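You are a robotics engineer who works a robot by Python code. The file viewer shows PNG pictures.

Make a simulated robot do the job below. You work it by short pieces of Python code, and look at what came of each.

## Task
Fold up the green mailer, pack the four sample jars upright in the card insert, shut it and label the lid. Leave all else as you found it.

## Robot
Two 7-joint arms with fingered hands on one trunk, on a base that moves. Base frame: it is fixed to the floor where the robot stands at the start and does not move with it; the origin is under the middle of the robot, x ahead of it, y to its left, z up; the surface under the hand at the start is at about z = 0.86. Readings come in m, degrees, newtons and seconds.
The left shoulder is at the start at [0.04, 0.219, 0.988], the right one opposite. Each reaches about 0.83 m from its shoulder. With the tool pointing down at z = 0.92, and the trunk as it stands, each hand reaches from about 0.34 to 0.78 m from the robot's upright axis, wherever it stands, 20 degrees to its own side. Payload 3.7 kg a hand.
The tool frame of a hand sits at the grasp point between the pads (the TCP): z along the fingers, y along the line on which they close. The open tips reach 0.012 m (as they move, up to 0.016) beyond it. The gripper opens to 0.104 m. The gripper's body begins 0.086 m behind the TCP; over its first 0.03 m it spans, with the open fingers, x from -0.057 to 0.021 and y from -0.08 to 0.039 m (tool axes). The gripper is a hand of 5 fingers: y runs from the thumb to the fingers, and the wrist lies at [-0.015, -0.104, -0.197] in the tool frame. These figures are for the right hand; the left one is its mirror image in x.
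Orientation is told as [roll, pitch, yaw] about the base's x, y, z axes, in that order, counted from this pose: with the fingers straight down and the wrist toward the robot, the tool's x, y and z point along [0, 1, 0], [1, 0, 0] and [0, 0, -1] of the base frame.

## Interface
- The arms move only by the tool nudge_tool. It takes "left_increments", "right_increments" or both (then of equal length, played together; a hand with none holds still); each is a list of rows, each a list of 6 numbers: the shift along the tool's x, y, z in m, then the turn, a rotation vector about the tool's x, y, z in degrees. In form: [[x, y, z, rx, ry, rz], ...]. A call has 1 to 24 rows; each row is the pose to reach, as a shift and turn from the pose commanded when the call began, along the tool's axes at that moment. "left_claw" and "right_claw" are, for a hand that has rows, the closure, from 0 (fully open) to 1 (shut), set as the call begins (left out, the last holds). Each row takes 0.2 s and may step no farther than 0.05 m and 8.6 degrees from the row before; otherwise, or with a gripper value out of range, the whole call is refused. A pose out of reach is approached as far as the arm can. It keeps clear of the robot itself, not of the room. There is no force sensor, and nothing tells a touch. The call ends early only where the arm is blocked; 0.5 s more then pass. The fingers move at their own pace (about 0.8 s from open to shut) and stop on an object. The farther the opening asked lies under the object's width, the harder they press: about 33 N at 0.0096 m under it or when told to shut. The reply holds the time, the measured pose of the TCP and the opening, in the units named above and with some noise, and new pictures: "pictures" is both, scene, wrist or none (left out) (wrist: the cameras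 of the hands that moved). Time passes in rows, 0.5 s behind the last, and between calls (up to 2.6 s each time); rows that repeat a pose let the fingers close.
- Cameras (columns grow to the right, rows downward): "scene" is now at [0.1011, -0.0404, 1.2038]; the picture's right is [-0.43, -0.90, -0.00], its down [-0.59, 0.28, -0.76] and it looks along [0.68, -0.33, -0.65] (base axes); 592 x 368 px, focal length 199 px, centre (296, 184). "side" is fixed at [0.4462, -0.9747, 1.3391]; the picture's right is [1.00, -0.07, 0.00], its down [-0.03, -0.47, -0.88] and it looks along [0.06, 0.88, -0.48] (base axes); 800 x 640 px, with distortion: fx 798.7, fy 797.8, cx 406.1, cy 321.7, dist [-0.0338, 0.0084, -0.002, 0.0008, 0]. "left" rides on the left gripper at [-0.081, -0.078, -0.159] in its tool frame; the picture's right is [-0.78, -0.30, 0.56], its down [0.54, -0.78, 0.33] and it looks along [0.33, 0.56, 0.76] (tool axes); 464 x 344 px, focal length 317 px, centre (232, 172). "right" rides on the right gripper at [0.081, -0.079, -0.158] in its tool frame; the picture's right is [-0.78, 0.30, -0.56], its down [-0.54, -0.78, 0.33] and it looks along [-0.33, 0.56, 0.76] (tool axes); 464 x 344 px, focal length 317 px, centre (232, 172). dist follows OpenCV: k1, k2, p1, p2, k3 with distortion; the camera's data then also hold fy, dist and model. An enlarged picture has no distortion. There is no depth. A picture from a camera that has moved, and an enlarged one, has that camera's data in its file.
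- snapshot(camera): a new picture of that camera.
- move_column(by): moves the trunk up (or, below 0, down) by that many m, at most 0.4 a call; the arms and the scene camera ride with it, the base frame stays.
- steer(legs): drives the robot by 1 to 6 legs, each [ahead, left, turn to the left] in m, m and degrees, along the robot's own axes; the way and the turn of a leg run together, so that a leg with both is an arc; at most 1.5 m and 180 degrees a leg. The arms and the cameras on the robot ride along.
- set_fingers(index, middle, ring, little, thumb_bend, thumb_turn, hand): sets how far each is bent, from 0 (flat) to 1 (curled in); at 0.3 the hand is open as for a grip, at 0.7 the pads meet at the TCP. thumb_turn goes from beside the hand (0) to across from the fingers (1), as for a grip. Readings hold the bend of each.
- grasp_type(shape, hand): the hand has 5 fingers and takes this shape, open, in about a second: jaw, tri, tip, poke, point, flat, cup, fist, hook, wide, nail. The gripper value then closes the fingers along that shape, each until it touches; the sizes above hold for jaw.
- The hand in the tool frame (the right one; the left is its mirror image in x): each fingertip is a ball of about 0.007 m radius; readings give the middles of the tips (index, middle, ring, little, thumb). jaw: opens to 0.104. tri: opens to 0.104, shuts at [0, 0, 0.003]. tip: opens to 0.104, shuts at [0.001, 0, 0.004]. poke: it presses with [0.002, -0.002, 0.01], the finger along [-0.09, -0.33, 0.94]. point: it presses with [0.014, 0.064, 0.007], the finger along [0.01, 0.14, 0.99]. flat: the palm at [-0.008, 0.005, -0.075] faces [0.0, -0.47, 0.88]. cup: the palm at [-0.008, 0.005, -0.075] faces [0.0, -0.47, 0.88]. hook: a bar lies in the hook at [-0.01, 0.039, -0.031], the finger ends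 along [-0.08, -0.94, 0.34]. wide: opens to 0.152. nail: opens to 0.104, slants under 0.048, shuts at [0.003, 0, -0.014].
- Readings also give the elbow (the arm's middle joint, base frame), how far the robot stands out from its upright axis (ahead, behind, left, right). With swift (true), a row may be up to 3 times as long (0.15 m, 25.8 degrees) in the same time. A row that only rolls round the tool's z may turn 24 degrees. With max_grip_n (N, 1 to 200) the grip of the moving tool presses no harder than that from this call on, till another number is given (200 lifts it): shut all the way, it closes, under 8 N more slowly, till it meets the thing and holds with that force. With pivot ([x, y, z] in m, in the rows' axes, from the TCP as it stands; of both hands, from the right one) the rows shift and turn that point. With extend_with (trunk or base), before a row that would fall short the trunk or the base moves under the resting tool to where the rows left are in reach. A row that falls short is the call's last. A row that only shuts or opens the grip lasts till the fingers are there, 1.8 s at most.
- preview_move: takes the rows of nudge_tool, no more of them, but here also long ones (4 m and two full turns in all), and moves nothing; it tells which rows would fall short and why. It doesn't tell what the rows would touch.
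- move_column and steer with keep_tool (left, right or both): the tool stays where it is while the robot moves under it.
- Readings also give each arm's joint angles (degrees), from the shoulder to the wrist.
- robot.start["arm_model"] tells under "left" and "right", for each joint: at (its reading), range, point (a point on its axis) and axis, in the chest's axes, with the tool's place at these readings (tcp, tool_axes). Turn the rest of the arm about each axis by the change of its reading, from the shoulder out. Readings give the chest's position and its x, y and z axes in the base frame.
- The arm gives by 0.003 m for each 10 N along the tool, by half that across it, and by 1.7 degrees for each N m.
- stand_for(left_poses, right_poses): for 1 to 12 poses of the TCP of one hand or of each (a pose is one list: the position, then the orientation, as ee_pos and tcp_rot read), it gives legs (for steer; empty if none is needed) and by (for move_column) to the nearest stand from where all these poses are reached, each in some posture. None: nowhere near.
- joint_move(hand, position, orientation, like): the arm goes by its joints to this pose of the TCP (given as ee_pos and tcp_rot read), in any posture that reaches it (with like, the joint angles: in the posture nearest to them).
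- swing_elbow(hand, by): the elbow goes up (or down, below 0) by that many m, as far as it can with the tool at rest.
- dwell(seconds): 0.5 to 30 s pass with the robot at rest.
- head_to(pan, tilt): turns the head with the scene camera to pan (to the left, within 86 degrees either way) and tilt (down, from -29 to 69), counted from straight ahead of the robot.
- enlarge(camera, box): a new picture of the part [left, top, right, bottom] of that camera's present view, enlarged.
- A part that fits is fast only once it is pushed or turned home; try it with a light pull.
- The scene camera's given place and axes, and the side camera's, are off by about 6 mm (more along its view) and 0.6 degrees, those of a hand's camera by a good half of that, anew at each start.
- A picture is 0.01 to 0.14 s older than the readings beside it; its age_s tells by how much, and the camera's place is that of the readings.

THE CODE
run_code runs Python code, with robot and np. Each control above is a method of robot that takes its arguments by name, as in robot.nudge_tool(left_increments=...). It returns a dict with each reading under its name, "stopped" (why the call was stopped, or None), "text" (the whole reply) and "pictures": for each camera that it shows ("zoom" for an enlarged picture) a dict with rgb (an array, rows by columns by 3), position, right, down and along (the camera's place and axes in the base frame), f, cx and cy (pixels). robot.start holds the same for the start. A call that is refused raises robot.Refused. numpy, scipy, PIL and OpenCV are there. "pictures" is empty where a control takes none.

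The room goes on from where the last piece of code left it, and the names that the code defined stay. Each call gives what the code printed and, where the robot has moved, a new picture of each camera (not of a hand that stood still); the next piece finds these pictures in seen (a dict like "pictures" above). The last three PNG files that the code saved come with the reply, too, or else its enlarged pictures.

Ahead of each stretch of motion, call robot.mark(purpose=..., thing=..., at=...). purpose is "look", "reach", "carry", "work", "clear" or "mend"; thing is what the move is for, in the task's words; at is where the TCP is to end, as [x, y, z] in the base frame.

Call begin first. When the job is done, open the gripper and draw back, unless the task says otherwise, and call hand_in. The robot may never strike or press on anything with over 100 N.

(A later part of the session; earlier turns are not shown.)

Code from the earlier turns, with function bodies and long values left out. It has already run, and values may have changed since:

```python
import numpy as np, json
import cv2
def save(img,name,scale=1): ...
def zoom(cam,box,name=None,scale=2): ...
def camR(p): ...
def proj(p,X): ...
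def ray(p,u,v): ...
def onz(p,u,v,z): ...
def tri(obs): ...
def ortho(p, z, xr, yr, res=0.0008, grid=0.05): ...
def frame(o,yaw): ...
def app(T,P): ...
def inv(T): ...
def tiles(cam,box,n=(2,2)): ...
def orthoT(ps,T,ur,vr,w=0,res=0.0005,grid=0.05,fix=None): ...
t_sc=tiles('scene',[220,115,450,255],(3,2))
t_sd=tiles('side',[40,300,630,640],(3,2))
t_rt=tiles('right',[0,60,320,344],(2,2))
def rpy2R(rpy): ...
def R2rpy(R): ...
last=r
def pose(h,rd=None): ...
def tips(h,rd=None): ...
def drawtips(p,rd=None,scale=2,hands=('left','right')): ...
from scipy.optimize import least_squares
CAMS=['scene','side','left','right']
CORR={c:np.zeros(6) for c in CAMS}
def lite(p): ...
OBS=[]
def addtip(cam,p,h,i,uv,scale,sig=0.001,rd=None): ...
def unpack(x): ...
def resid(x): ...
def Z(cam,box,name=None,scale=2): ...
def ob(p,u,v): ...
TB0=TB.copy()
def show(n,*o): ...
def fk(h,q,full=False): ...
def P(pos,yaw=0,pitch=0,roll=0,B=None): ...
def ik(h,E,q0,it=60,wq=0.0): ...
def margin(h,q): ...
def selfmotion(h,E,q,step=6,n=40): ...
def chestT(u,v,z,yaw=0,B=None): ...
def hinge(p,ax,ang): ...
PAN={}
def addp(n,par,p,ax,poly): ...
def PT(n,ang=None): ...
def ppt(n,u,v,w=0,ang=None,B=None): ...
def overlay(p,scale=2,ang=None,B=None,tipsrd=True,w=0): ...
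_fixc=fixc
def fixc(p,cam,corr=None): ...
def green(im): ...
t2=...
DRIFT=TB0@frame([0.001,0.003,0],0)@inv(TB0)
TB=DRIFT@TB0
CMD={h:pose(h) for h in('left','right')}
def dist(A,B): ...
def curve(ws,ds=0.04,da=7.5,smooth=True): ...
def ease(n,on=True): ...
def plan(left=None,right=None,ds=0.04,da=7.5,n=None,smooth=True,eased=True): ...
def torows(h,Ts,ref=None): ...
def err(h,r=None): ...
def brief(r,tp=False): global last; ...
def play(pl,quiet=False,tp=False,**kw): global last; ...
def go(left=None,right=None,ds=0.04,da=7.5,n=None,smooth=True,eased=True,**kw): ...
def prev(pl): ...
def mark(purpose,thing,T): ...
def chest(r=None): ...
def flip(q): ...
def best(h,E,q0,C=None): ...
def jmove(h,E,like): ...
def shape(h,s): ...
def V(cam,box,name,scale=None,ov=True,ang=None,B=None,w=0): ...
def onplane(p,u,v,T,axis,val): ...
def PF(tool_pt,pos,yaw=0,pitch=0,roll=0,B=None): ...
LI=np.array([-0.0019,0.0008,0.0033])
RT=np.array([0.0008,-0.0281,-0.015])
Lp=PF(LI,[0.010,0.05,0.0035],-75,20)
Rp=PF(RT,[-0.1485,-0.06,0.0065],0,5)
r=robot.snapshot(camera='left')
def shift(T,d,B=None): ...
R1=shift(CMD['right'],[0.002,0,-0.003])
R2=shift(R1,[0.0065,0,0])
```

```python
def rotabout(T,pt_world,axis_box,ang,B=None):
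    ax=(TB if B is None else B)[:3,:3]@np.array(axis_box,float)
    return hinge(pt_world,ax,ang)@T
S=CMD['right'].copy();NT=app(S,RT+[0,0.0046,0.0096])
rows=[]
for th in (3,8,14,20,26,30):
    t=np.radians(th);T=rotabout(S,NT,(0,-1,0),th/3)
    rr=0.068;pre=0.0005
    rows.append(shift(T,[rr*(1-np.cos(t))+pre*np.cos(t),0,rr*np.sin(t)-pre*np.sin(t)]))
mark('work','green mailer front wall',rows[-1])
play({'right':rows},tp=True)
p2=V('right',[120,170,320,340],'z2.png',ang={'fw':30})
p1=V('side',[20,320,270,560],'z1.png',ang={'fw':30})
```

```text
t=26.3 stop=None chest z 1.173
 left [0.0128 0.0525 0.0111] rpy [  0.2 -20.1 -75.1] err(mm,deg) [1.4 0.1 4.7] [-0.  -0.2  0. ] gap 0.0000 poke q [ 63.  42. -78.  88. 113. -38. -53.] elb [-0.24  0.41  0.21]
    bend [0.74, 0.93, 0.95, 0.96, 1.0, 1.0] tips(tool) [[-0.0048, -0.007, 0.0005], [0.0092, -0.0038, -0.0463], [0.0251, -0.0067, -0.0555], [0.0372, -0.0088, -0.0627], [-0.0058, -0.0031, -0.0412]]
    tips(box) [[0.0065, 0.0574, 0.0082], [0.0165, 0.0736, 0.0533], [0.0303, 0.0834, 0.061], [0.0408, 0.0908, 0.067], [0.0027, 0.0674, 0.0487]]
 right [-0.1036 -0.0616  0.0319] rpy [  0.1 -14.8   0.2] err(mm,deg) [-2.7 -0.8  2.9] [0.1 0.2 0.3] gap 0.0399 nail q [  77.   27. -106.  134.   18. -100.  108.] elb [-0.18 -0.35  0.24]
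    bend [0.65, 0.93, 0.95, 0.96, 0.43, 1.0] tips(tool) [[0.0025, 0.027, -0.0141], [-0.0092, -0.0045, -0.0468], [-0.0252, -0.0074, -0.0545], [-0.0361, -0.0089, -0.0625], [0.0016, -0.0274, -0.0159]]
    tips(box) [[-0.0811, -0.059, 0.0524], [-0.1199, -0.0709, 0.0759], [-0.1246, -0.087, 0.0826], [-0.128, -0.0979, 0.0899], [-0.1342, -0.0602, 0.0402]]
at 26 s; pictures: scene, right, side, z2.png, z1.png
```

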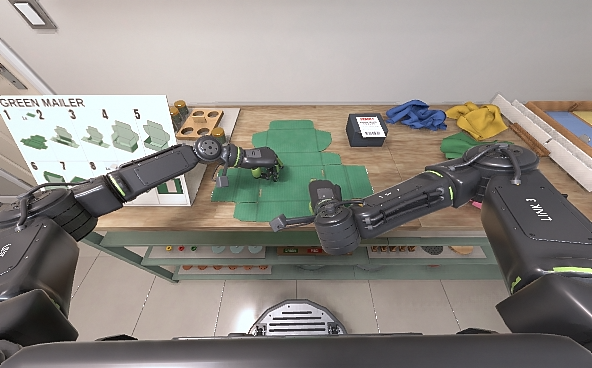

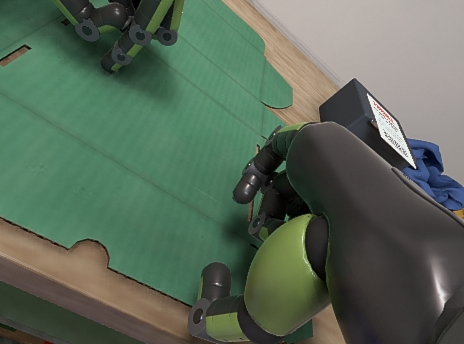

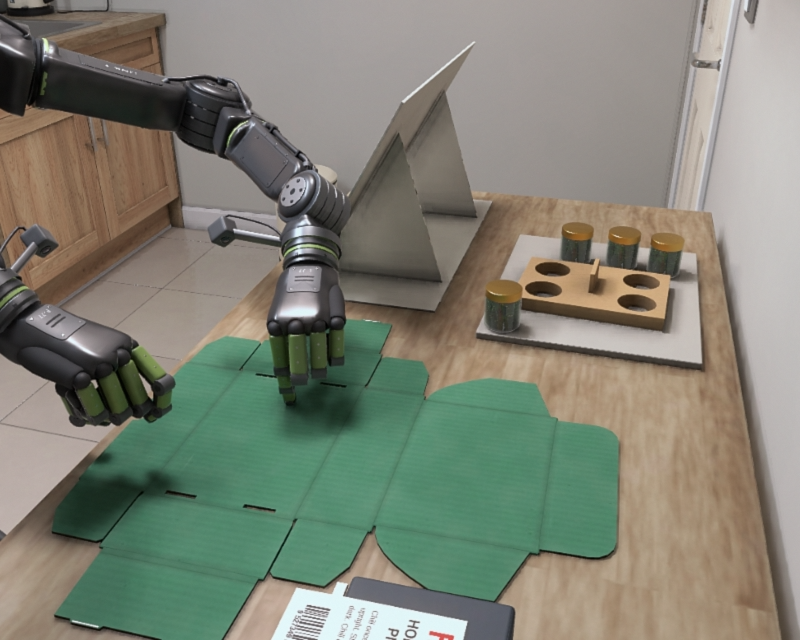

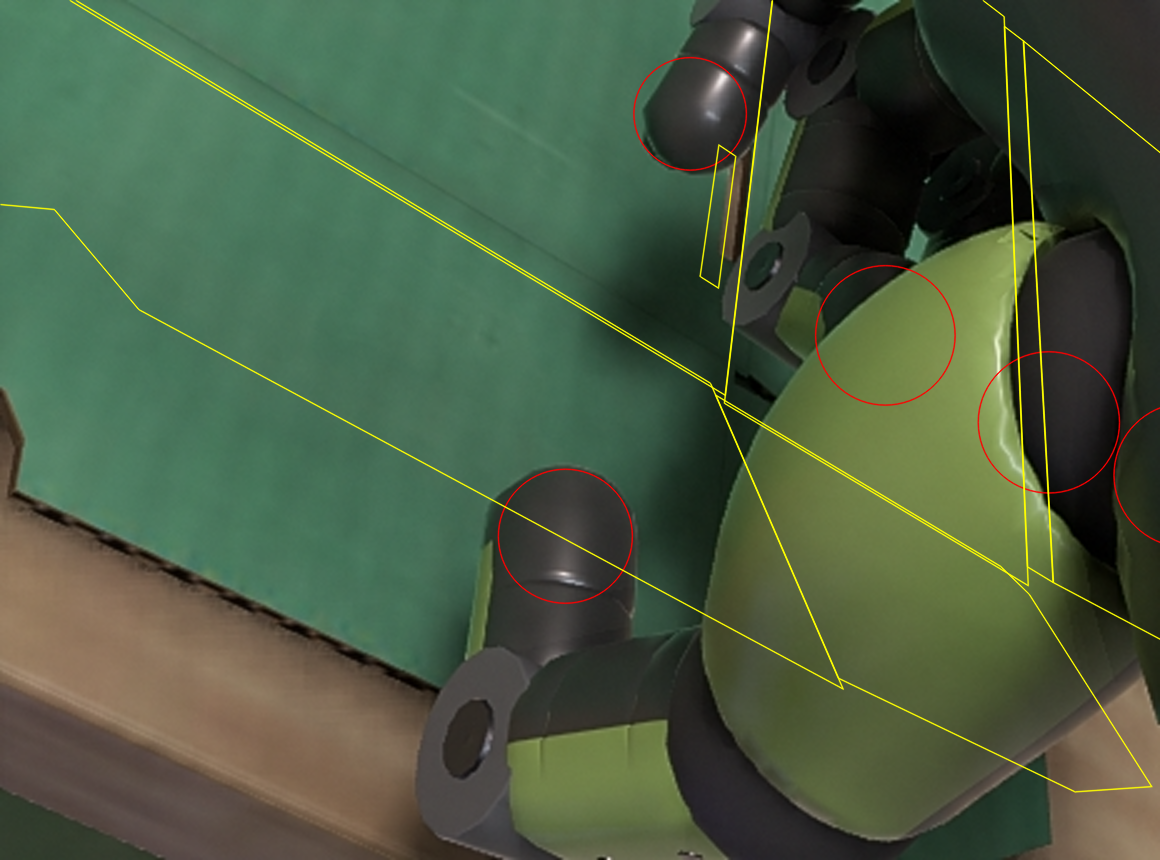

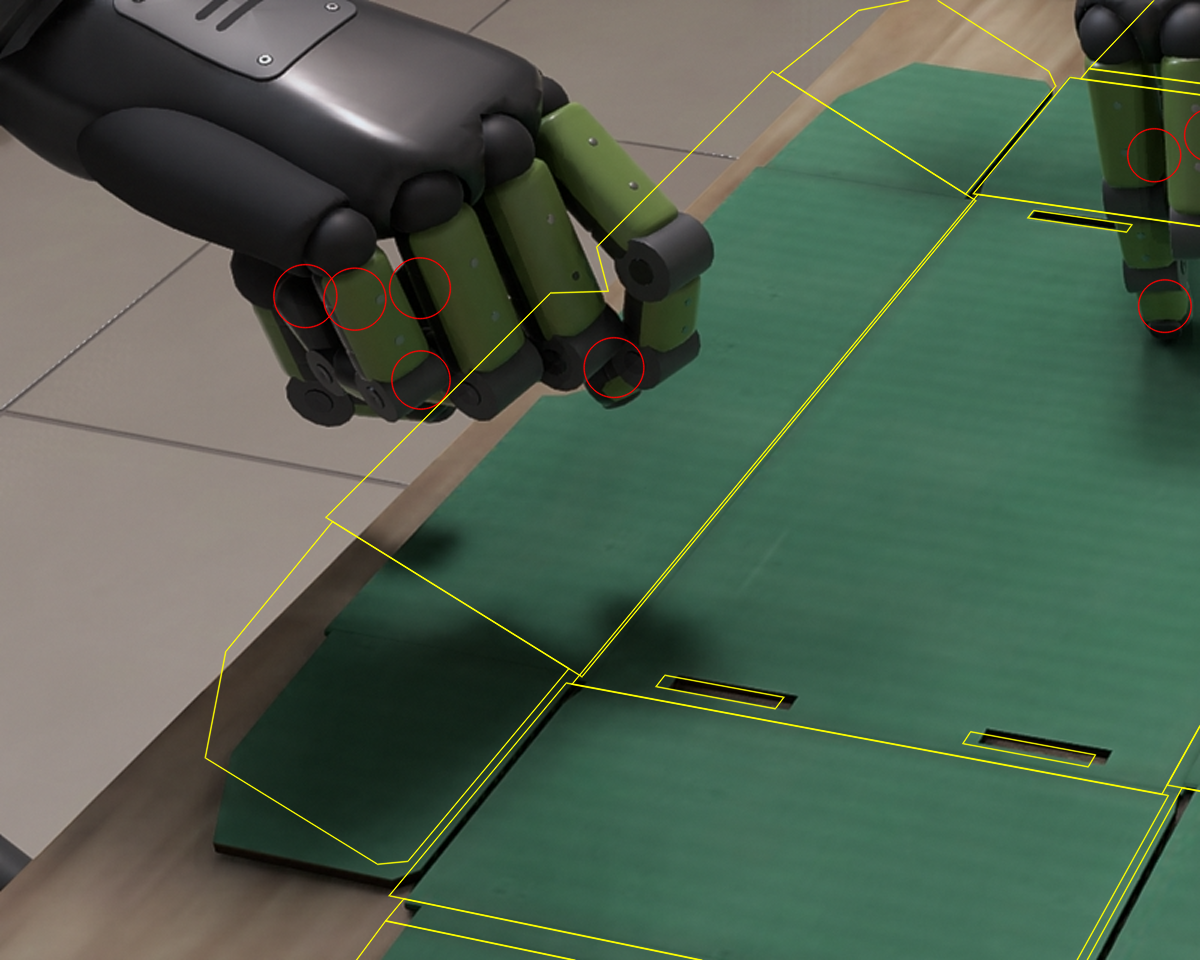

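```python
print(last['chest position'],last['chest axes'])
RI0=np.array([0.0004,0.058,0.0024]);LP=np.array([-0.014,0.063,0.0])
Ra=PF(RI0,[-0.025,-0.055,0.022],10,-4);Rb=PF(RI0,[-0.025,-0.055,0.004],10,-4);Rc=PF(RI0,[-0.057,-0.055,0.004],10,-4)
La=PF(LP,[-0.012,0.05,0.035],-70,-3)
mark('mend','green mailer: draw the front wall over the table edge',Rc)
pl=plan([shift(CMD['left'],[0,0.002,0.02]),La],[Ra],ds=0.025,da=6);prev(pl)
play(pl,right_claw=0.0,tp=True)
shape('left','point')
go(right=[Rb],ds=0.008,tp=True)
```

```text
[-0.1232, -0.166, 1.1731] [[0.9472, -0.3205, -0.0019], [0.3205, 0.9472, -0.0002], [0.0018, -0.0004, 1.0]]
7 rows; every row is in reach
left fingertips at the last pose, as now bent (base frame): [[0.362, -0.198, 0.9], [0.376, -0.203, 0.947], [0.392, -0.2, 0.955], [0.404, -0.198, 0.962], [0.361, -0.204, 0.941]]
right fingertips at the last pose, as now bent (base frame): [[0.277, -0.355, 0.904], [0.247, -0.362, 0.939], [0.242, -0.378, 0.947], [0.239, -0.388, 0.954], [0.223, -0.347, 0.909]]
t=28.3 stop=None chest z 1.176
 left [-0.0205  0.1151  0.0368] rpy [ -0.1   3.1 -69.9] err(mm,deg) [-0.1  1.2 -1.5] [0.1 0.1 0.1] gap 0.0000 poke q [ 81.  47. -91. 100.  94. -51. -21.] elb [-0.23  0.43  0.28]
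    bend [0.71, 0.93, 0.95, 0.96, 1.0, 1.0] tips(tool) [[-0.0035, -0.0004, 0.0028], [0.0092, -0.0038, -0.0463], [0.0251, -0.0067, -0.0555], [0.0372, -0.0088, -0.0627], [-0.0054, -0.0045, -0.0407]]
    tips(box) [[-0.024, 0.1144, 0.034], [-0.0122, 0.1195, 0.0832], [0.0019, 0.1272, 0.0925], [0.0127, 0.133, 0.0998], [-0.0263, 0.1154, 0.0776]]
 right [-0.0851 -0.0647  0.0299] rpy [ 0.3  3.9 10. ] err(mm,deg) [-3.3  0.7  1.4] [ 0.3 -0.   0. ] gap 0.0966 nail q [ 82.  34. -98. 124.  44. -79.  86.] elb [-0.19 -0.39  0.28]
    bend [0.31, 0.93, 0.95, 0.96, 0.33, 0.97] tips(tool) [[-0.0004, 0.0558, 0.0035], [-0.0092, -0.0045, -0.0468], [-0.0252, -0.0074, -0.0545], [-0.0361, -0.0089, -0.0625], [0.0, -0.0593, 0.0021]]
    tips(box) [[-0.0304, -0.0554, 0.0226], [-0.0847, -0.0742, 0.0768], [-0.0842, -0.0904, 0.0846], [-0.0833, -0.1014, 0.0926], [-0.1435, -0.075, 0.0318]]
t=29.9 stop=None chest z 1.176
 left [-0.0205  0.1156  0.0368] rpy [ -0.2   3.  -69.9] err(mm,deg) [-0.1  1.7 -1.5] [-0.1  0.2  0.1] gap 0.0000 point q [ 81.  47. -91. 100.  94. -51. -21.] elb [-0.23  0.43  0.28]
    bend [0.27, 0.97, 0.98, 0.97, 1.0, 0.58] tips(tool) [[-0.0144, 0.0636, -0.0003], [0.0102, -0.0082, -0.0521], [0.0253, -0.0096, -0.06], [0.0376, -0.0106, -0.0618], [-0.0176, 0.0326, -0.0259]]
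    tips(box) [[-0.0121, 0.051, 0.0338], [-0.0126, 0.1243, 0.0892], [0.0013, 0.1305, 0.0971], [0.0125, 0.1355, 0.0989], [-0.0252, 0.0778, 0.061]]
 right [-0.0851 -0.0645  0.0298] rpy [ 0.3  3.9 10. ] err(mm,deg) [-3.4  0.9  1.3] [ 0.3 -0.   0. ] gap 0.0966 nail q [ 82.  34. -98. 124.  44. -79.  86.] elb [-0.19 -0.39  0.28]
    bend [0.31, 0.93, 0.95, 0.96, 0.33, 0.97] tips(tool) [[-0.0004, 0.0558, 0.0035], [-0.0092, -0.0045, -0.0468], [-0.0252, -0.0074, -0.0545], [-0.0361, -0.0089, -0.0625], [0.0, -0.0593, 0.0021]]
    tips(box) [[-0.0305, -0.0552, 0.0225], [-0.0848, -0.074, 0.0767], [-0.0843, -0.0902, 0.0845], [-0.0833, -0.1012, 0.0925], [-0.1435, -0.0748, 0.0317]]
t=31.3 stop=None chest z 1.176
 left [-0.0206  0.1156  0.0367] rpy [ -0.2   3.  -69.9] err(mm,deg) [-0.3  1.6 -1.6] [-0.1  0.2  0.1] gap 0.0000 point q [ 81.  47. -91.  99.  94. -51. -22.] elb [-0.23  0.43  0.28]
    bend [0.29, 1.0, 1.0, 1.0, 0.98, 0.87] tips(tool) [[-0.0146, 0.0617, 0.0007], [0.0099, -0.0074, -0.0573], [0.0247, -0.0099, -0.0625], [0.0368, -0.0092, -0.0665], [-0.0179, 0.0298, -0.0265]]
    tips(box) [[-0.0132, 0.0527, 0.0328], [-0.0127, 0.1232, 0.0942], [0.0005, 0.1304, 0.0995], [0.0122, 0.1337, 0.1034], [-0.0266, 0.0802, 0.0616]]
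 right [-0.0858 -0.0664  0.0135] rpy [ 0.2  3.8 10.2] err(mm,deg) [-4.1 -1.   3. ] [ 0.2 -0.2  0.2] gap 0.0984 nail q [  81.   34. -101.  123.   41.  -78.   88.] elb [-0.19 -0.38  0.27]
    bend [0.31, 0.93, 0.95, 0.96, 0.33, 0.97] tips(tool) [[-0.0001, 0.0577, 0.0033], [-0.0092, -0.0045, -0.0468], [-0.0252, -0.0074, -0.0545], [-0.0361, -0.0089, -0.0625], [0.0, -0.0593, 0.0021]]
    tips(box) [[-0.0294, -0.0563, 0.0063], [-0.0855, -0.0759, 0.0604], [-0.085, -0.0921, 0.0682], [-0.0841, -0.103, 0.0763], [-0.1442, -0.077, 0.0153]]
at 31 s; pictures: scene, right, left, side
```

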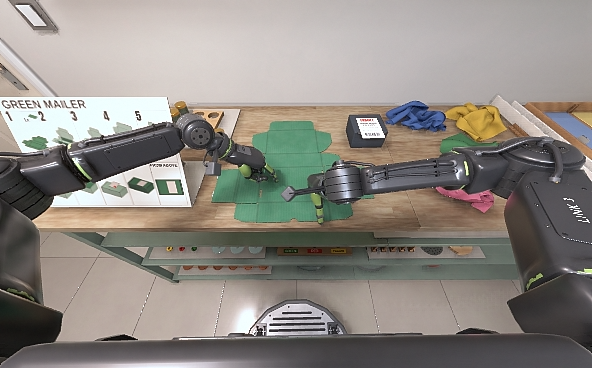

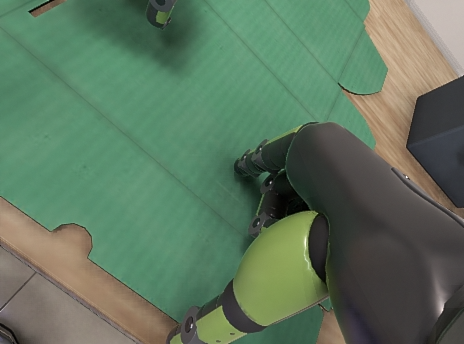

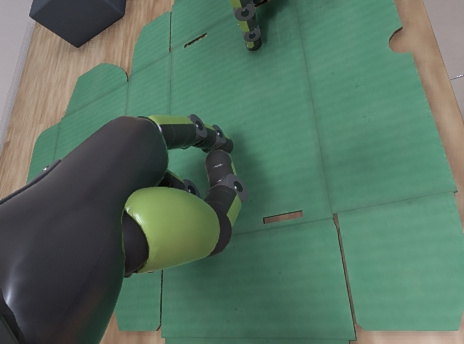

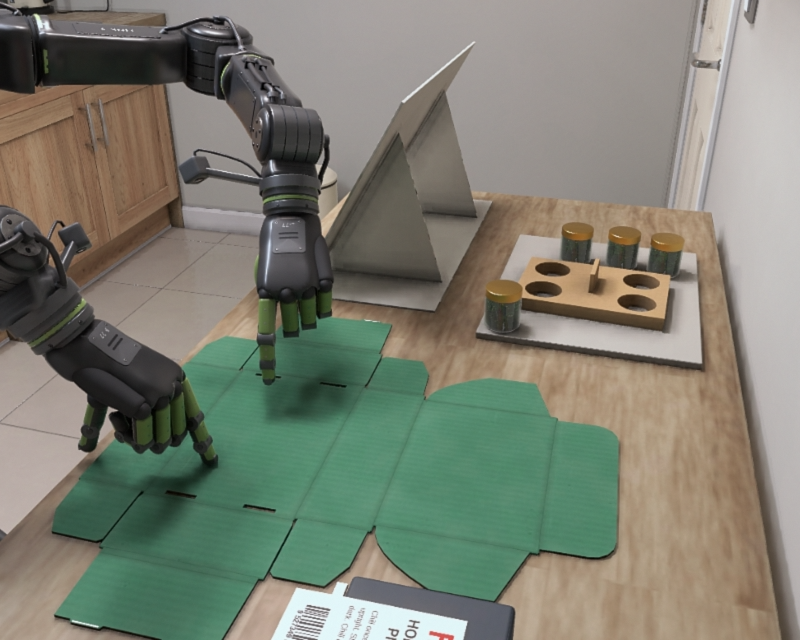

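```python
def resync(h,d=None):
    T=CMD[h].copy()
    if d is None: T[:3,3]=pose(h)[:3,3]
    else: T=shift(T,np.array(d)/1000)
    CMD[h]=T
resync('right',[-3.3,0.3,1.4]);resync('left',[-0.2,1.4,-1.2])
go(right=[shift(CMD['right'],[-0.033,0,0])],ds=0.009,tp=True)
p1=V('side',[0,300,400,640],'z1.png')
p2=V('left',[180,0,464,344],'z2.png')
```

```text
t=32.8 stop=None chest z 1.176
 left [-0.0204  0.1157  0.0367] rpy [ -0.2   3.  -69.9] err(mm,deg) [ 0.2  0.3 -0.4] [-0.1  0.2  0.1] gap 0.0000 point q [ 81.  47. -91.  99.  94. -51. -22.] elb [-0.23  0.43  0.28]
    bend [0.29, 1.0, 1.0, 1.0, 0.98, 0.87] tips(tool) [[-0.0146, 0.0617, 0.0007], [0.0099, -0.0074, -0.0573], [0.0247, -0.0099, -0.0625], [0.0368, -0.0092, -0.0665], [-0.0179, 0.0298, -0.0265]]
    tips(box) [[-0.0129, 0.0528, 0.0328], [-0.0124, 0.1233, 0.0942], [0.0008, 0.1304, 0.0995], [0.0124, 0.1338, 0.1034], [-0.0264, 0.0803, 0.0616]]
 right [-0.1168 -0.0658  0.0123] rpy [ 0.2  3.7 10.1] err(mm,deg) [ 1.3 -0.7  0.4] [ 0.2 -0.3  0.1] gap 0.0979 nail q [  79.   34. -101.  129.   39.  -82.   92.] elb [-0.19 -0.39  0.26]
    bend [0.3, 0.93, 0.95, 0.96, 0.3, 0.97] tips(tool) [[0.0002, 0.0592, 0.0014], [-0.0092, -0.0045, -0.0468], [-0.0252, -0.0074, -0.0545], [-0.0361, -0.0089, -0.0625], [-0.0005, -0.0598, 0.0022]]
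    tips(box) [[-0.0587, -0.0553, 0.007], [-0.1166, -0.0753, 0.0592], [-0.1161, -0.0915, 0.067], [-0.1152, -0.1024, 0.0751], [-0.1756, -0.0769, 0.0139]]
at 34 s; pictures: scene, right, side, z1.png, z2.png
```

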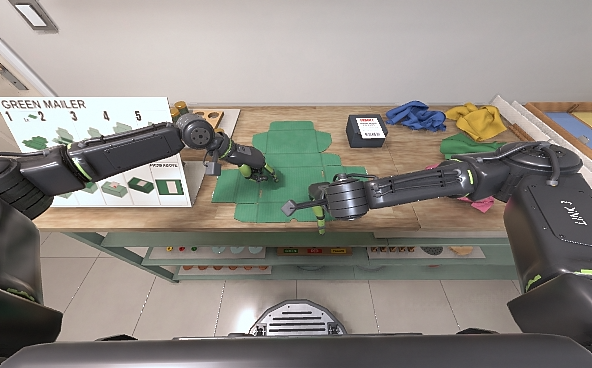

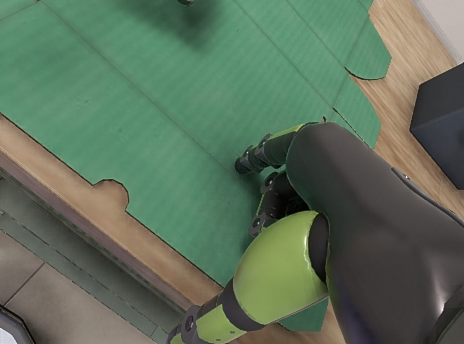

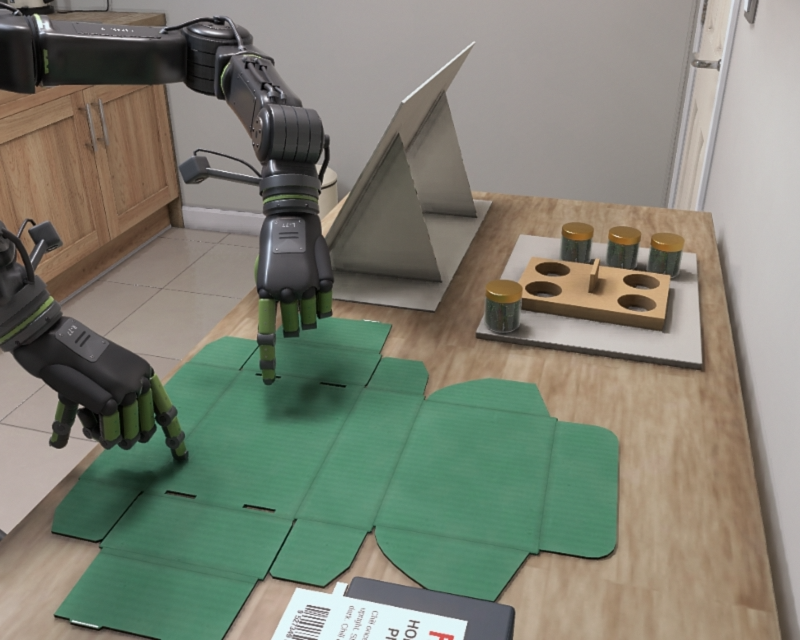

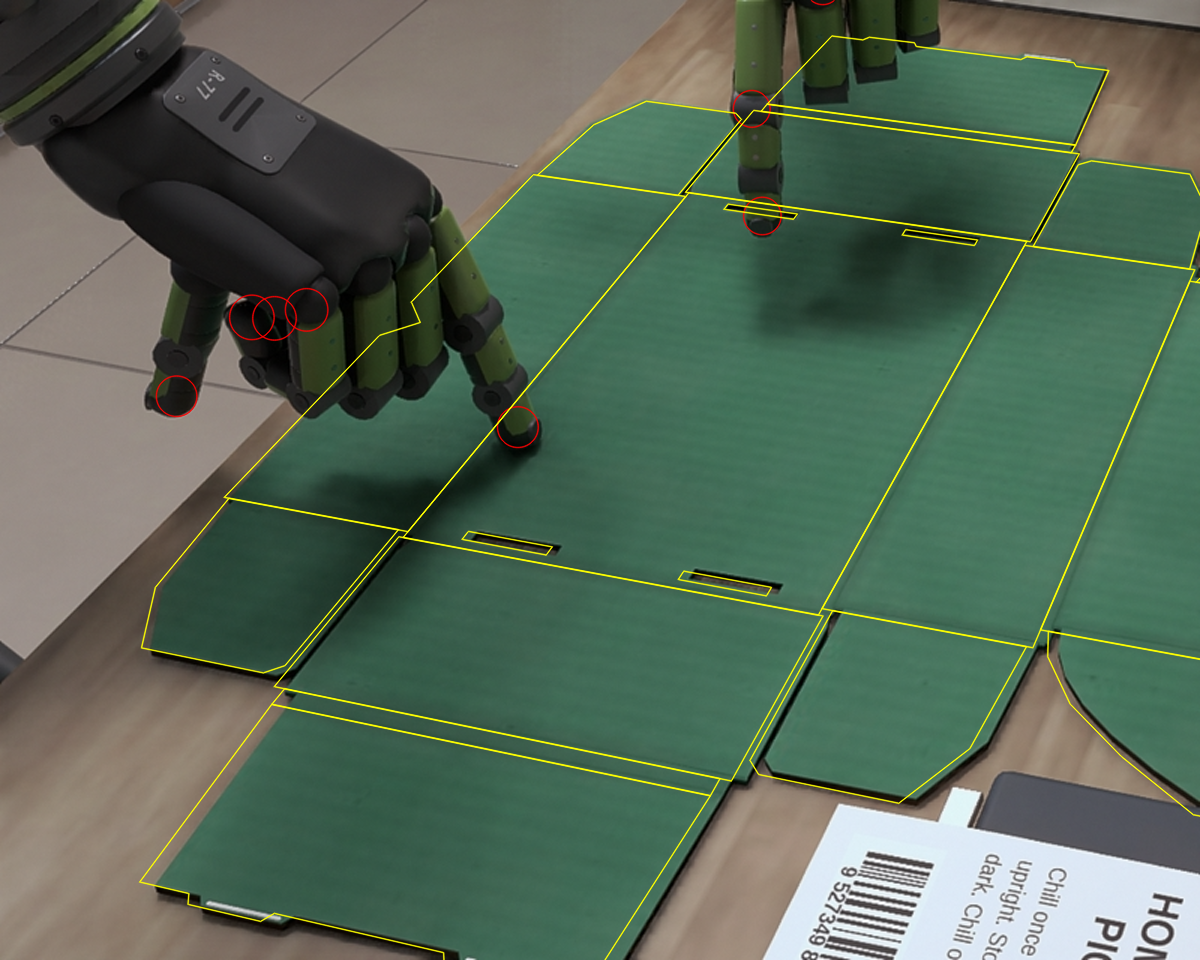

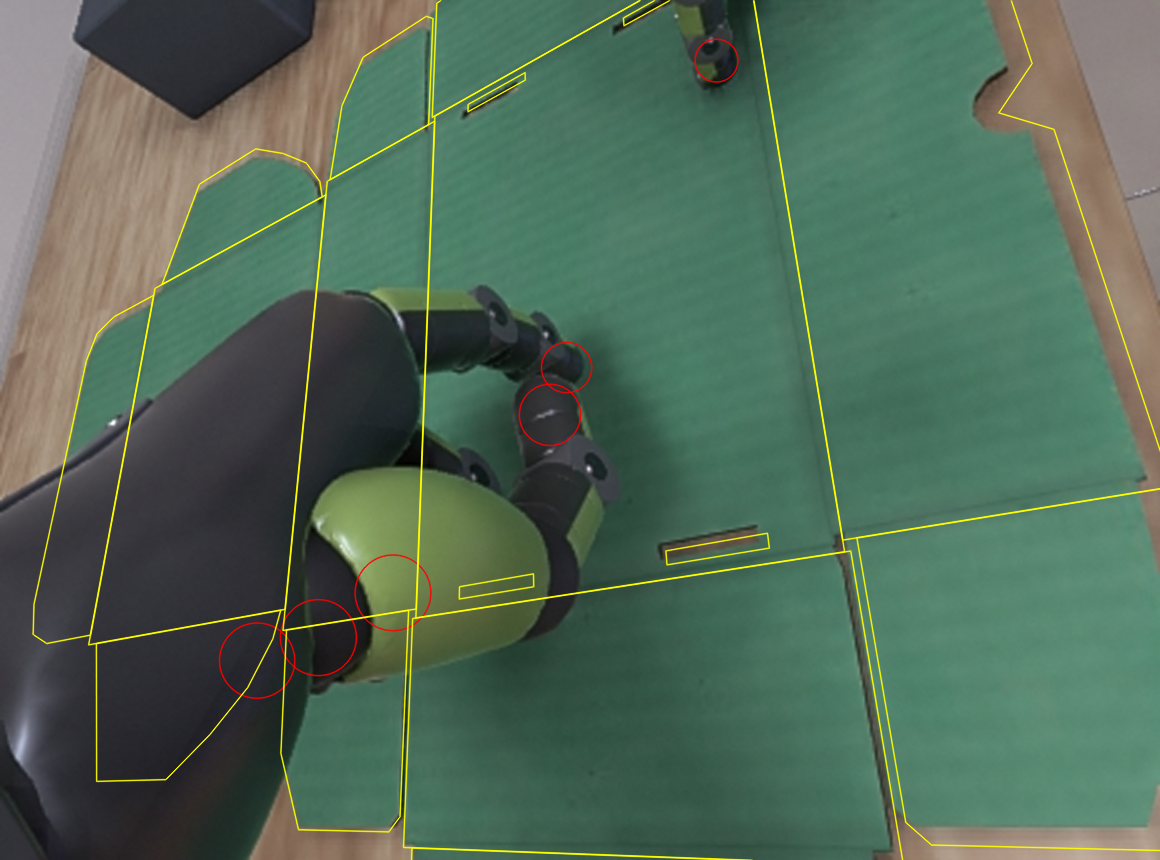

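```python
FP=[]
for n,d in PAN.items():
    if n.startswith(('fe','be','lf','iw')) : 
        idx={'fe':[2,3,4],'be':[2,3,4],'lf':[4,5],'iw':[1,10]}[n[:2]]
        FP+=[tuple(d['poly'][i]) for i in idx]
FP+=[(a*b_,s*.1025) for a in(1,-1) for b_ in(.023,.053) for s in(1,-1)]+[(-.135,0),(.337,.087),(.337,-.087),(.2807,.0975),(.2807,-.0975),(.143,.105),(.143,-.105),(.0735,.1775),(.0735,-.1775),(-.0735,.1775),(-.0735,-.1775)]
refS=orthoT(t_sc,TB0,(-0.17,0.37),(-0.3,0.3),grid=0,fix=lambda p:_fixc(p,'scene'))
def gm(im):
    f=im.astype(np.float32);g=(f[...,1]-f[...,0])/(f.sum(2)+20)
    return cv2.GaussianBlur(((g>0.06)&(f[...,1]>48)).astype(np.float32),(0,0),1.5)
GR=gm(refS)
def match(ps,cam,T,thr=0.88):
    out=[]
    for p in ps:
        q=fixc(p,cam);im=orthoT(q,T,(-0.17,0.37),(-0.3,0.3),grid=0);G=gm(im);valid=im.sum(2)>0
        for (u,v) in FP:
            r_,c_=int(round((0.37-u)/.0005)),int(round((0.3-v)/.0005));h=20;s=16
            if r_-h-s<0 or c_-h-s<0 or r_+h+s>=G.shape[0] or c_+h+s>=G.shape[1] or not valid[r_-h-8:r_+h+8,c_-h-8:c_+h+8].all(): continue
            m=cv2.matchTemplate(G[r_-h-s:r_+h+s+1,c_-h-s:c_+h+s+1],GR[r_-h:r_+h+1,c_-h:c_+h+1],cv2.TM_CCOEFF_NORMED)
            i,j=np.unravel_index(m.argmax(),m.shape)
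            if m.max()<thr or min(i,j)<1 or max(i,j)>2*s-1: continue
            di=0.5*(m[i-1,j]-m[i+1,j])/(m[i-1,j]-2*m[i,j]+m[i+1,j]);dj=0.5*(m[i,j-1]-m[i,j+1])/(m[i,j-1]-2*m[i,j]+m[i,j+1])
            X=app(T,[u-(i+di-s)*.0005,v-(j+dj-s)*.0005,0]);out.append((cam,lite(p),proj(q,X)[0],(u,v)))
    return out
D_=DRIFT.copy();DRIFT=np.eye(4)
EP=[sum([match(t,c,TB0) for c,t in(('scene',t_sc),('side',t_sd),('right',t_rt))],[])+match([robot.start['pictures']['left']],'left',TB0)]
DRIFT=D_
EP.append(sum([match(t2[c],c,TB) for c in t2],[]))
t3={'scene':tiles('scene',[200,110,385,235],(2,2)),'left':tiles('left',[60,0,464,344],(2,2)),'right':tiles('right',[0,0,400,344],(2,2)),'side':tiles('side',[40,300,630,640],(3,2))}
EP.append(sum([match(t3[c],c,TB@frame([0.002,0,0],0.9)) for c in t3],[]))
for e in EP: print({c:sum(o[0]==c for o in e) for c in CAMS})
def resid2(x):
    co={c:x[6*i:6*i+6] for i,c in enumerate(CAMS)};out=[]
    Ts=[frame([x[24+3*k],x[25+3*k],x[33]],x[26+3*k]) for k in range(3)];D=Ts[1]@inv(Ts[0])
    for k,e in enumerate(EP):
        for cam,p,uv,key in e:
            X=app(Ts[k],[key[0]*x[34],key[1]*x[35],0])
            if cam=='side' and k>0: X=app(inv(D),X)
            q=_fixc(p,cam,co[cam]);d=(X-q['position'])@q['along']
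            out+=list((proj(q,X)[0]-uv)/q['f']*d/0.001)
    for cam,p,uv,kind,X,sig in OBS:
        if kind=='X':
            q=_fixc(p,cam,co[cam]);d=(X-q['position'])@q['along'];out+=list((proj(q,X)[0]-uv)/q['f']*d/sig)
    for c in CAMS:
        k=1 if c in('scene','side') else 0.7
        out+=list(co[c][:3]/(np.array([.004,.004,.007])*k))+list(co[c][3:]/(np.radians(0.5)*k))
    return np.array(out)
def T2x(T): return [T[0,3],T[1,3],np.degrees(np.arctan2(T[1,0],T[0,0]))]
x0=np.r_[np.concatenate([CORR[c] for c in CAMS]),T2x(TB0),T2x(TB),T2x(TB),0.8616,1,1]
sol=least_squares(resid2,x0,loss='soft_l1',x_scale=np.r_[np.full(24,0.003),[.003,.003,.3]*3,.003,.01,.01])
for i,c in enumerate(CAMS): print(c,sol.x[6*i:6*i+3],np.degrees(sol.x[6*i+3:6*i+6]))
print(sol.x[24:],np.sqrt(np.mean(sol.fun**2)),x0[24:])
```

```text
{'scene': 37, 'side': 20, 'left': 1, 'right': 12}
{'scene': 20, 'side': 0, 'left': 35, 'right': 9}
{'scene': 19, 'side': 24, 'left': 11, 'right': 6}
scene [ 0.0022  0.0025 -0.0001] [0.0084 0.133  0.7445]
side [-0.0024 -0.0028  0.0035] [-0.2501 -0.0477  0.0187]
left [-0.0002 -0.0009 -0.0049] [ 0.2339 -0.1649 -0.1099]
right [ 0.0037 -0.0036 -0.0024] [ 0.1925  0.6412 -0.2399]
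[  0.3478  -0.3213 -18.7046   0.3496  -0.3198 -18.6053   0.3514  -0.3201 -17.9061   0.8629   0.9965   0.9956] 0.5102591021180002 [  0.3477  -0.3213 -18.7392   0.3496  -0.3188 -18.7392   0.3496  -0.3188 -18.7392   0.8616   1.       1.    ]
at 37 s; pictures: 117_zoom.png, 118_zoom.png, 119_zoom.png
```

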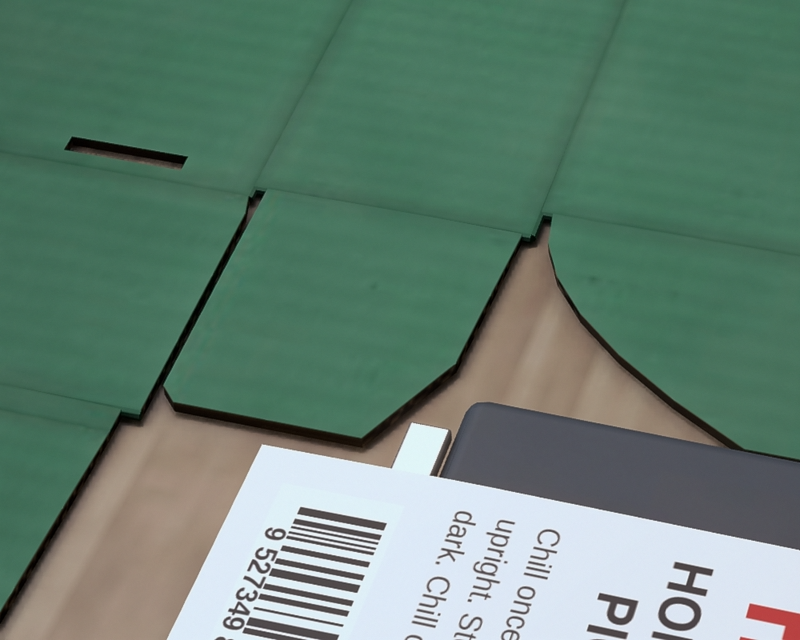

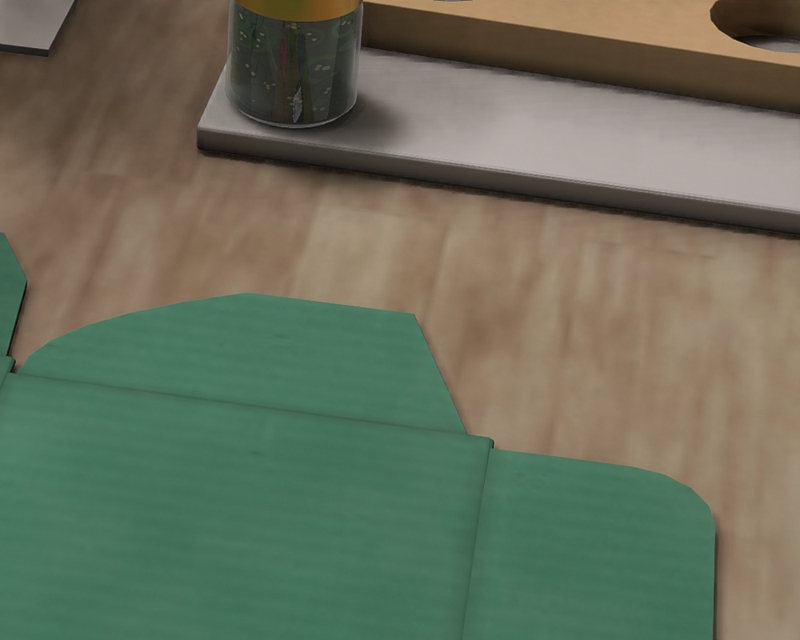

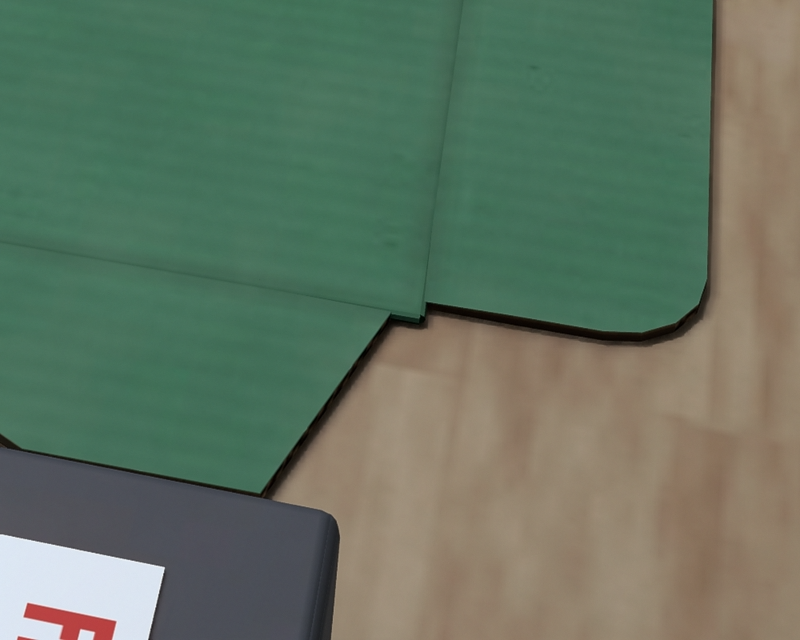

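```python
for i,c in enumerate(CAMS): CORR[c]=sol.x[6*i:6*i+6].copy()
Ts=[frame([sol.x[24+3*k],sol.x[25+3*k],sol.x[33]],sol.x[26+3*k]) for k in range(3)]
TB0=Ts[0];TW=Ts[1];TB=Ts[2];DRIFT=TW@inv(TB0)
for d in PAN.values():
    d['poly']=d['poly']*0.996
    if d['p'] is not None: d['p']=np.array(d['p'])*[0.996,0.996,1]
T1=shift(CMD['right'],[0,0,-0.003])
mark('mend','green mailer: draw the front wall over the table edge',shift(T1,[-0.033,0,0]))
play({'right':[T1]+[shift(T1,[-d,0,0]) for d in(0.004,0.011,0.019,0.027,0.033)]},tp=True)
```

```text
t=38.8 stop=None chest z 1.175
 left [-0.0209  0.1166  0.0356] rpy [ -0.2   3.  -70.7] err(mm,deg) [ 0.1  0.2 -0.2] [-0.1  0.2  0.1] gap 0.0000 point q [ 81.  47. -91. 100.  94. -51. -21.] elb [-0.23  0.43  0.28]
    bend [0.29, 1.0, 1.0, 1.0, 0.98, 0.87] tips(tool) [[-0.0146, 0.0617, 0.0007], [0.0099, -0.0074, -0.0573], [0.0247, -0.0099, -0.0625], [0.0368, -0.0092, -0.0665], [-0.0179, 0.0298, -0.0265]]
    tips(box) [[-0.0143, 0.0536, 0.0317], [-0.0128, 0.1241, 0.0932], [0.0005, 0.1311, 0.0984], [0.0122, 0.1342, 0.1024], [-0.0274, 0.0813, 0.0606]]
 right [-0.1511 -0.0617  0.012 ] rpy [0.1 3.2 9. ] err(mm,deg) [3.  0.9 4.4] [ 0.2 -0.8 -0.2] gap 0.0959 nail q [  79.   33. -103.  135.   36.  -87.   97.] elb [-0.19 -0.38  0.25]
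    bend [0.35, 0.93, 0.95, 0.96, 0.33, 0.97] tips(tool) [[0.0001, 0.0517, 0.0038], [-0.0092, -0.0045, -0.0468], [-0.0252, -0.0074, -0.0545], [-0.0361, -0.0089, -0.0625], [0.0003, -0.059, 0.002]]
    tips(box) [[-0.1003, -0.0535, 0.0053], [-0.1515, -0.0712, 0.059], [-0.1514, -0.0874, 0.0668], [-0.1507, -0.0983, 0.0748], [-0.2094, -0.0706, 0.0133]]
at 39 s; pictures: scene, right, side
```

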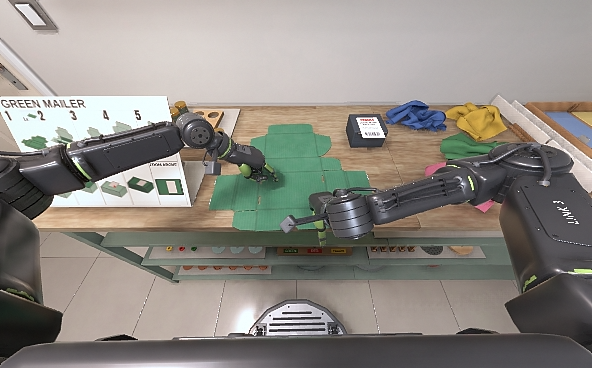

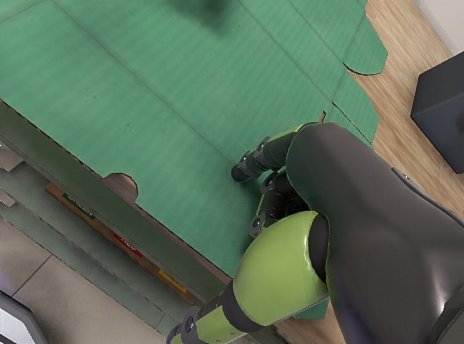

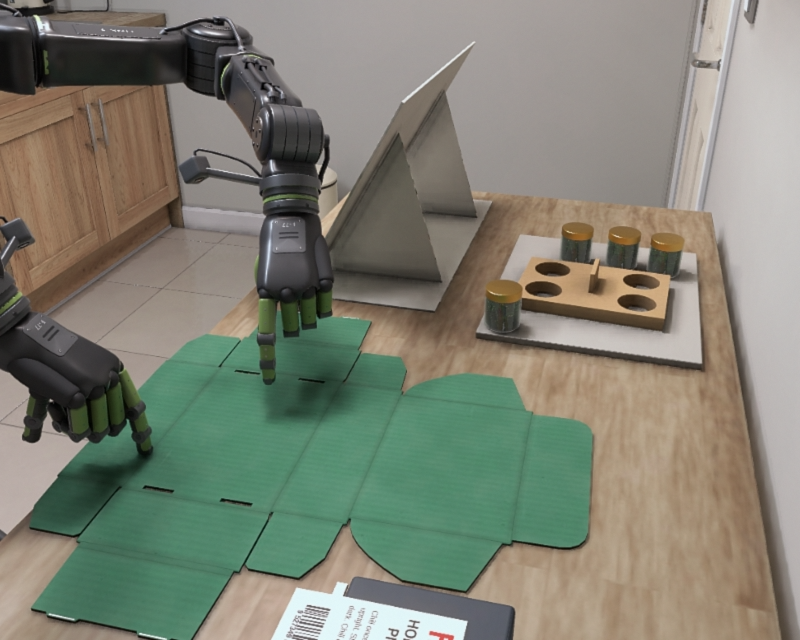

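```python
def fitflat(obs,T):
    def f(x):
        Tn=frame([x[0],x[1],T[2,3]],x[2]);out=[]
        for cam,p,uv,key in obs:
            X=app(Tn,[key[0]*0.9965,key[1]*0.9956,0]);q=fixc(p,cam);d=(X-q['position'])@q['along']
            out+=list((proj(q,X)[0]-uv)/q['f']*d/0.001)
        return np.array(out)
    s=least_squares(f,T2x(T),loss='soft_l1',x_scale=[.003,.003,.3]);print(len(obs),'pts rms',np.sqrt(np.mean(s.fun**2)))
    return frame([s.x[0],s.x[1],T[2,3]],s.x[2])
ts=tiles('side',[20,300,630,640],(2,2))
Tg=TB@frame([-0.024,0.002,0],0)
Tg=fitflat(match(ts,'side',Tg),Tg);TB=fitflat(match(ts,'side',Tg),Tg)
print(T2x(inv(TW)@TB))
p1=V('side',[0,300,400,640],'z1.png')
p2=V('right',[0,100,330,344],'z2.png')
p3=V('scene',[200,110,385,250],'z3.png')
```

```text
18 pts rms 0.25869712625530045
20 pts rms 0.3200036453099342
[np.float64(-0.02237225193027853), np.float64(0.00171932476588732), np.float64(1.4077323744310872)]
at 45 s; pictures: z1.png, z2.png, z3.png
```

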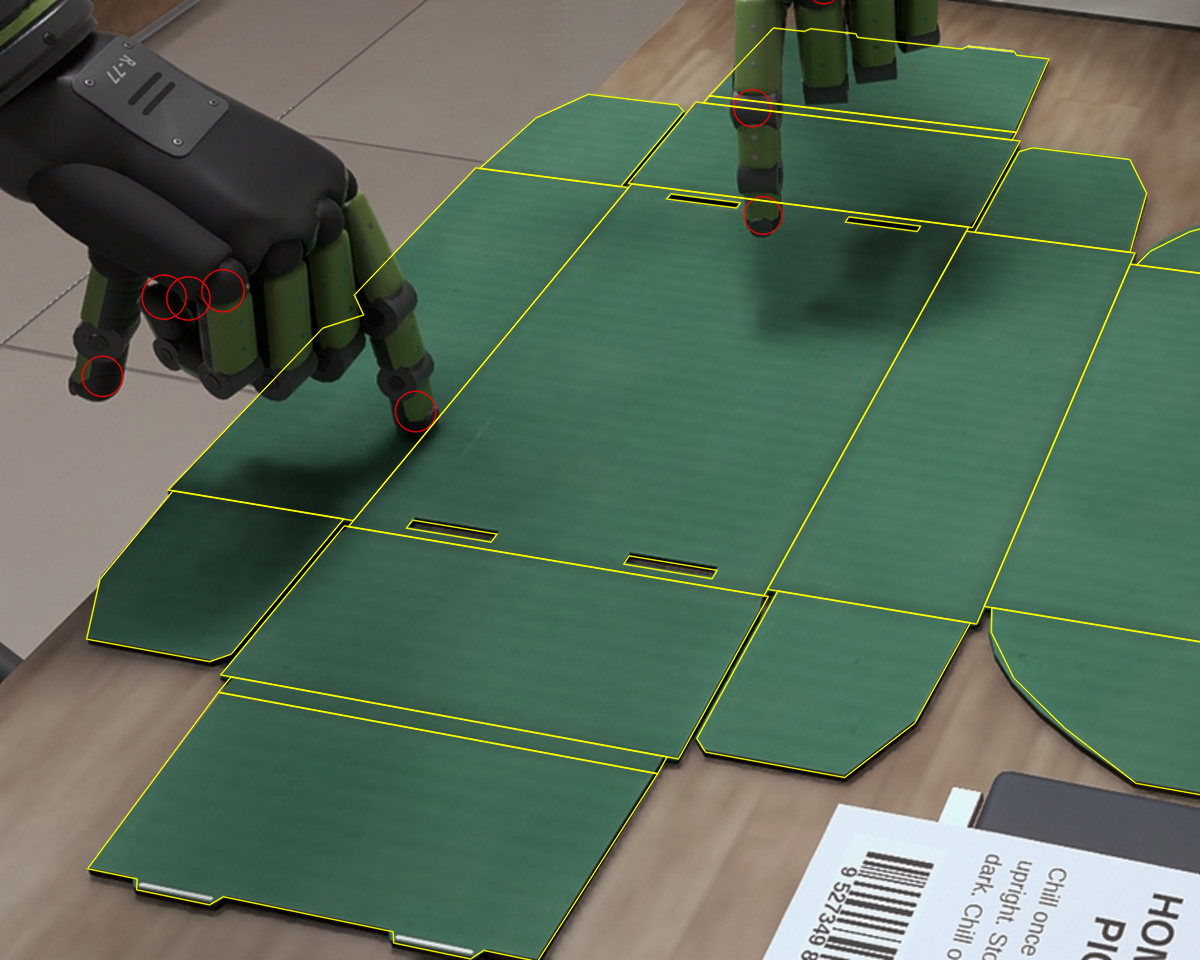

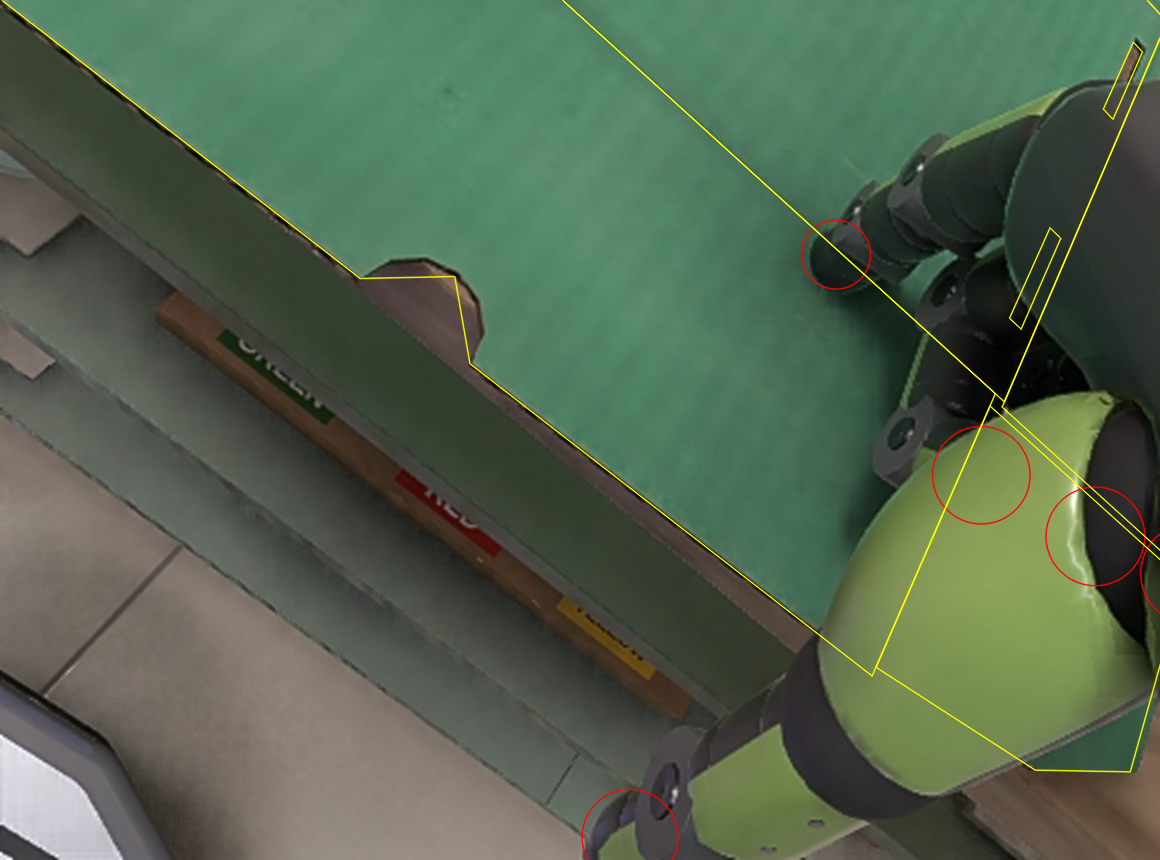

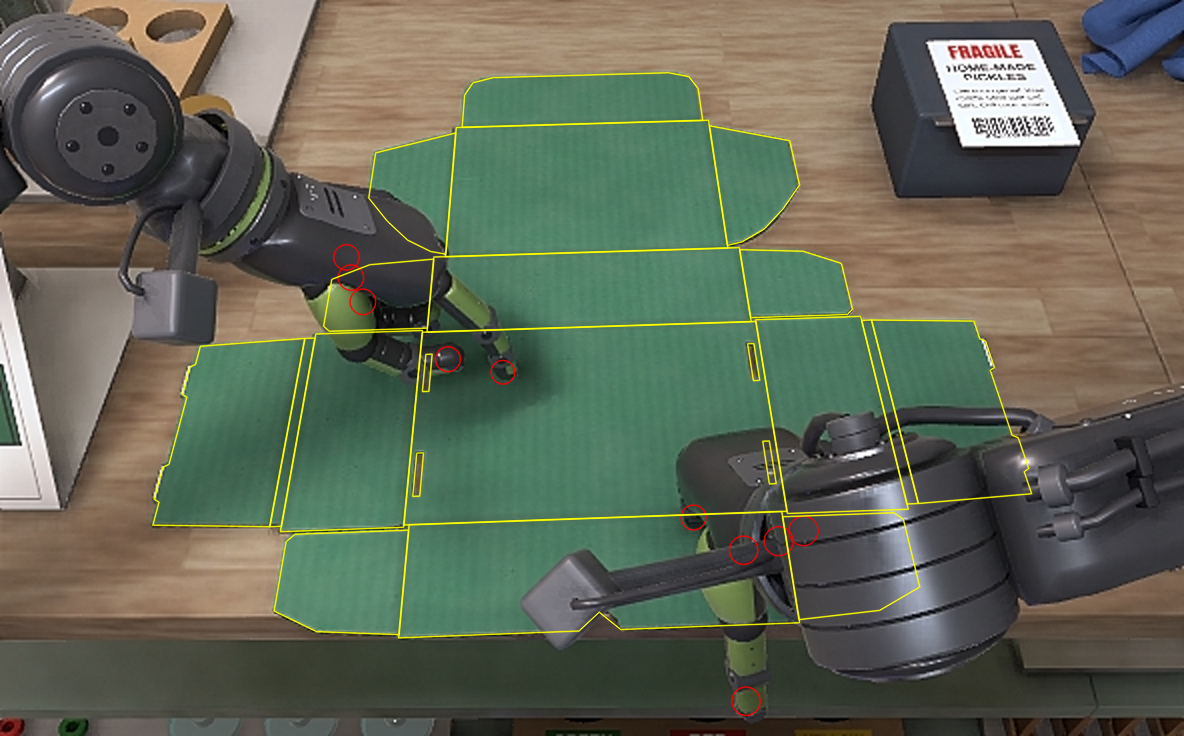

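```python
LP=np.array([-0.0145,0.0622,0.0005]);RT=np.array([0.001,-0.028,-0.0153])
CMD['right']=shift(CMD['right'],[0.001,0,0.0005])
Lp=PF(LP,[0.005,0.037,0.003],-70,-3)
wr=[shift(CMD['right'],[-0.004,0,0.018]),PF(RT,[-0.160,-0.04,0.012],10,22),PF(RT,[-0.156,-0.038,-0.0135],10,28)]
pl=plan([PF(LP,[0.005,0.039,0.018],-70,-3),Lp],wr,ds=0.018,da=5)
prev(pl)
print([np.round(app(inv(TB)@T,RT),3).tolist() for T in pl['right']])
```

```text
9 rows; every row is in reach
left fingertips at the last pose, as now bent (base frame): [[0.345, -0.278, 0.868], [0.366, -0.211, 0.928], [0.38, -0.208, 0.934], [0.392, -0.209, 0.938], [0.339, -0.248, 0.896]]
right fingertips at the last pose, as now bent (base frame): [[0.247, -0.312, 0.87], [0.173, -0.312, 0.888], [0.165, -0.327, 0.894], [0.159, -0.337, 0.899], [0.149, -0.299, 0.819]]
[[-0.159, -0.066, 0.036], [-0.161, -0.065, 0.042], [-0.162, -0.062, 0.039], [-0.162, -0.056, 0.033], [-0.162, -0.049, 0.027], [-0.161, -0.043, 0.019], [-0.16, -0.04, 0.01], [-0.157, -0.038, -0.005], [-0.156, -0.038, -0.013]]
at 47 s; pictures: scene, side
```

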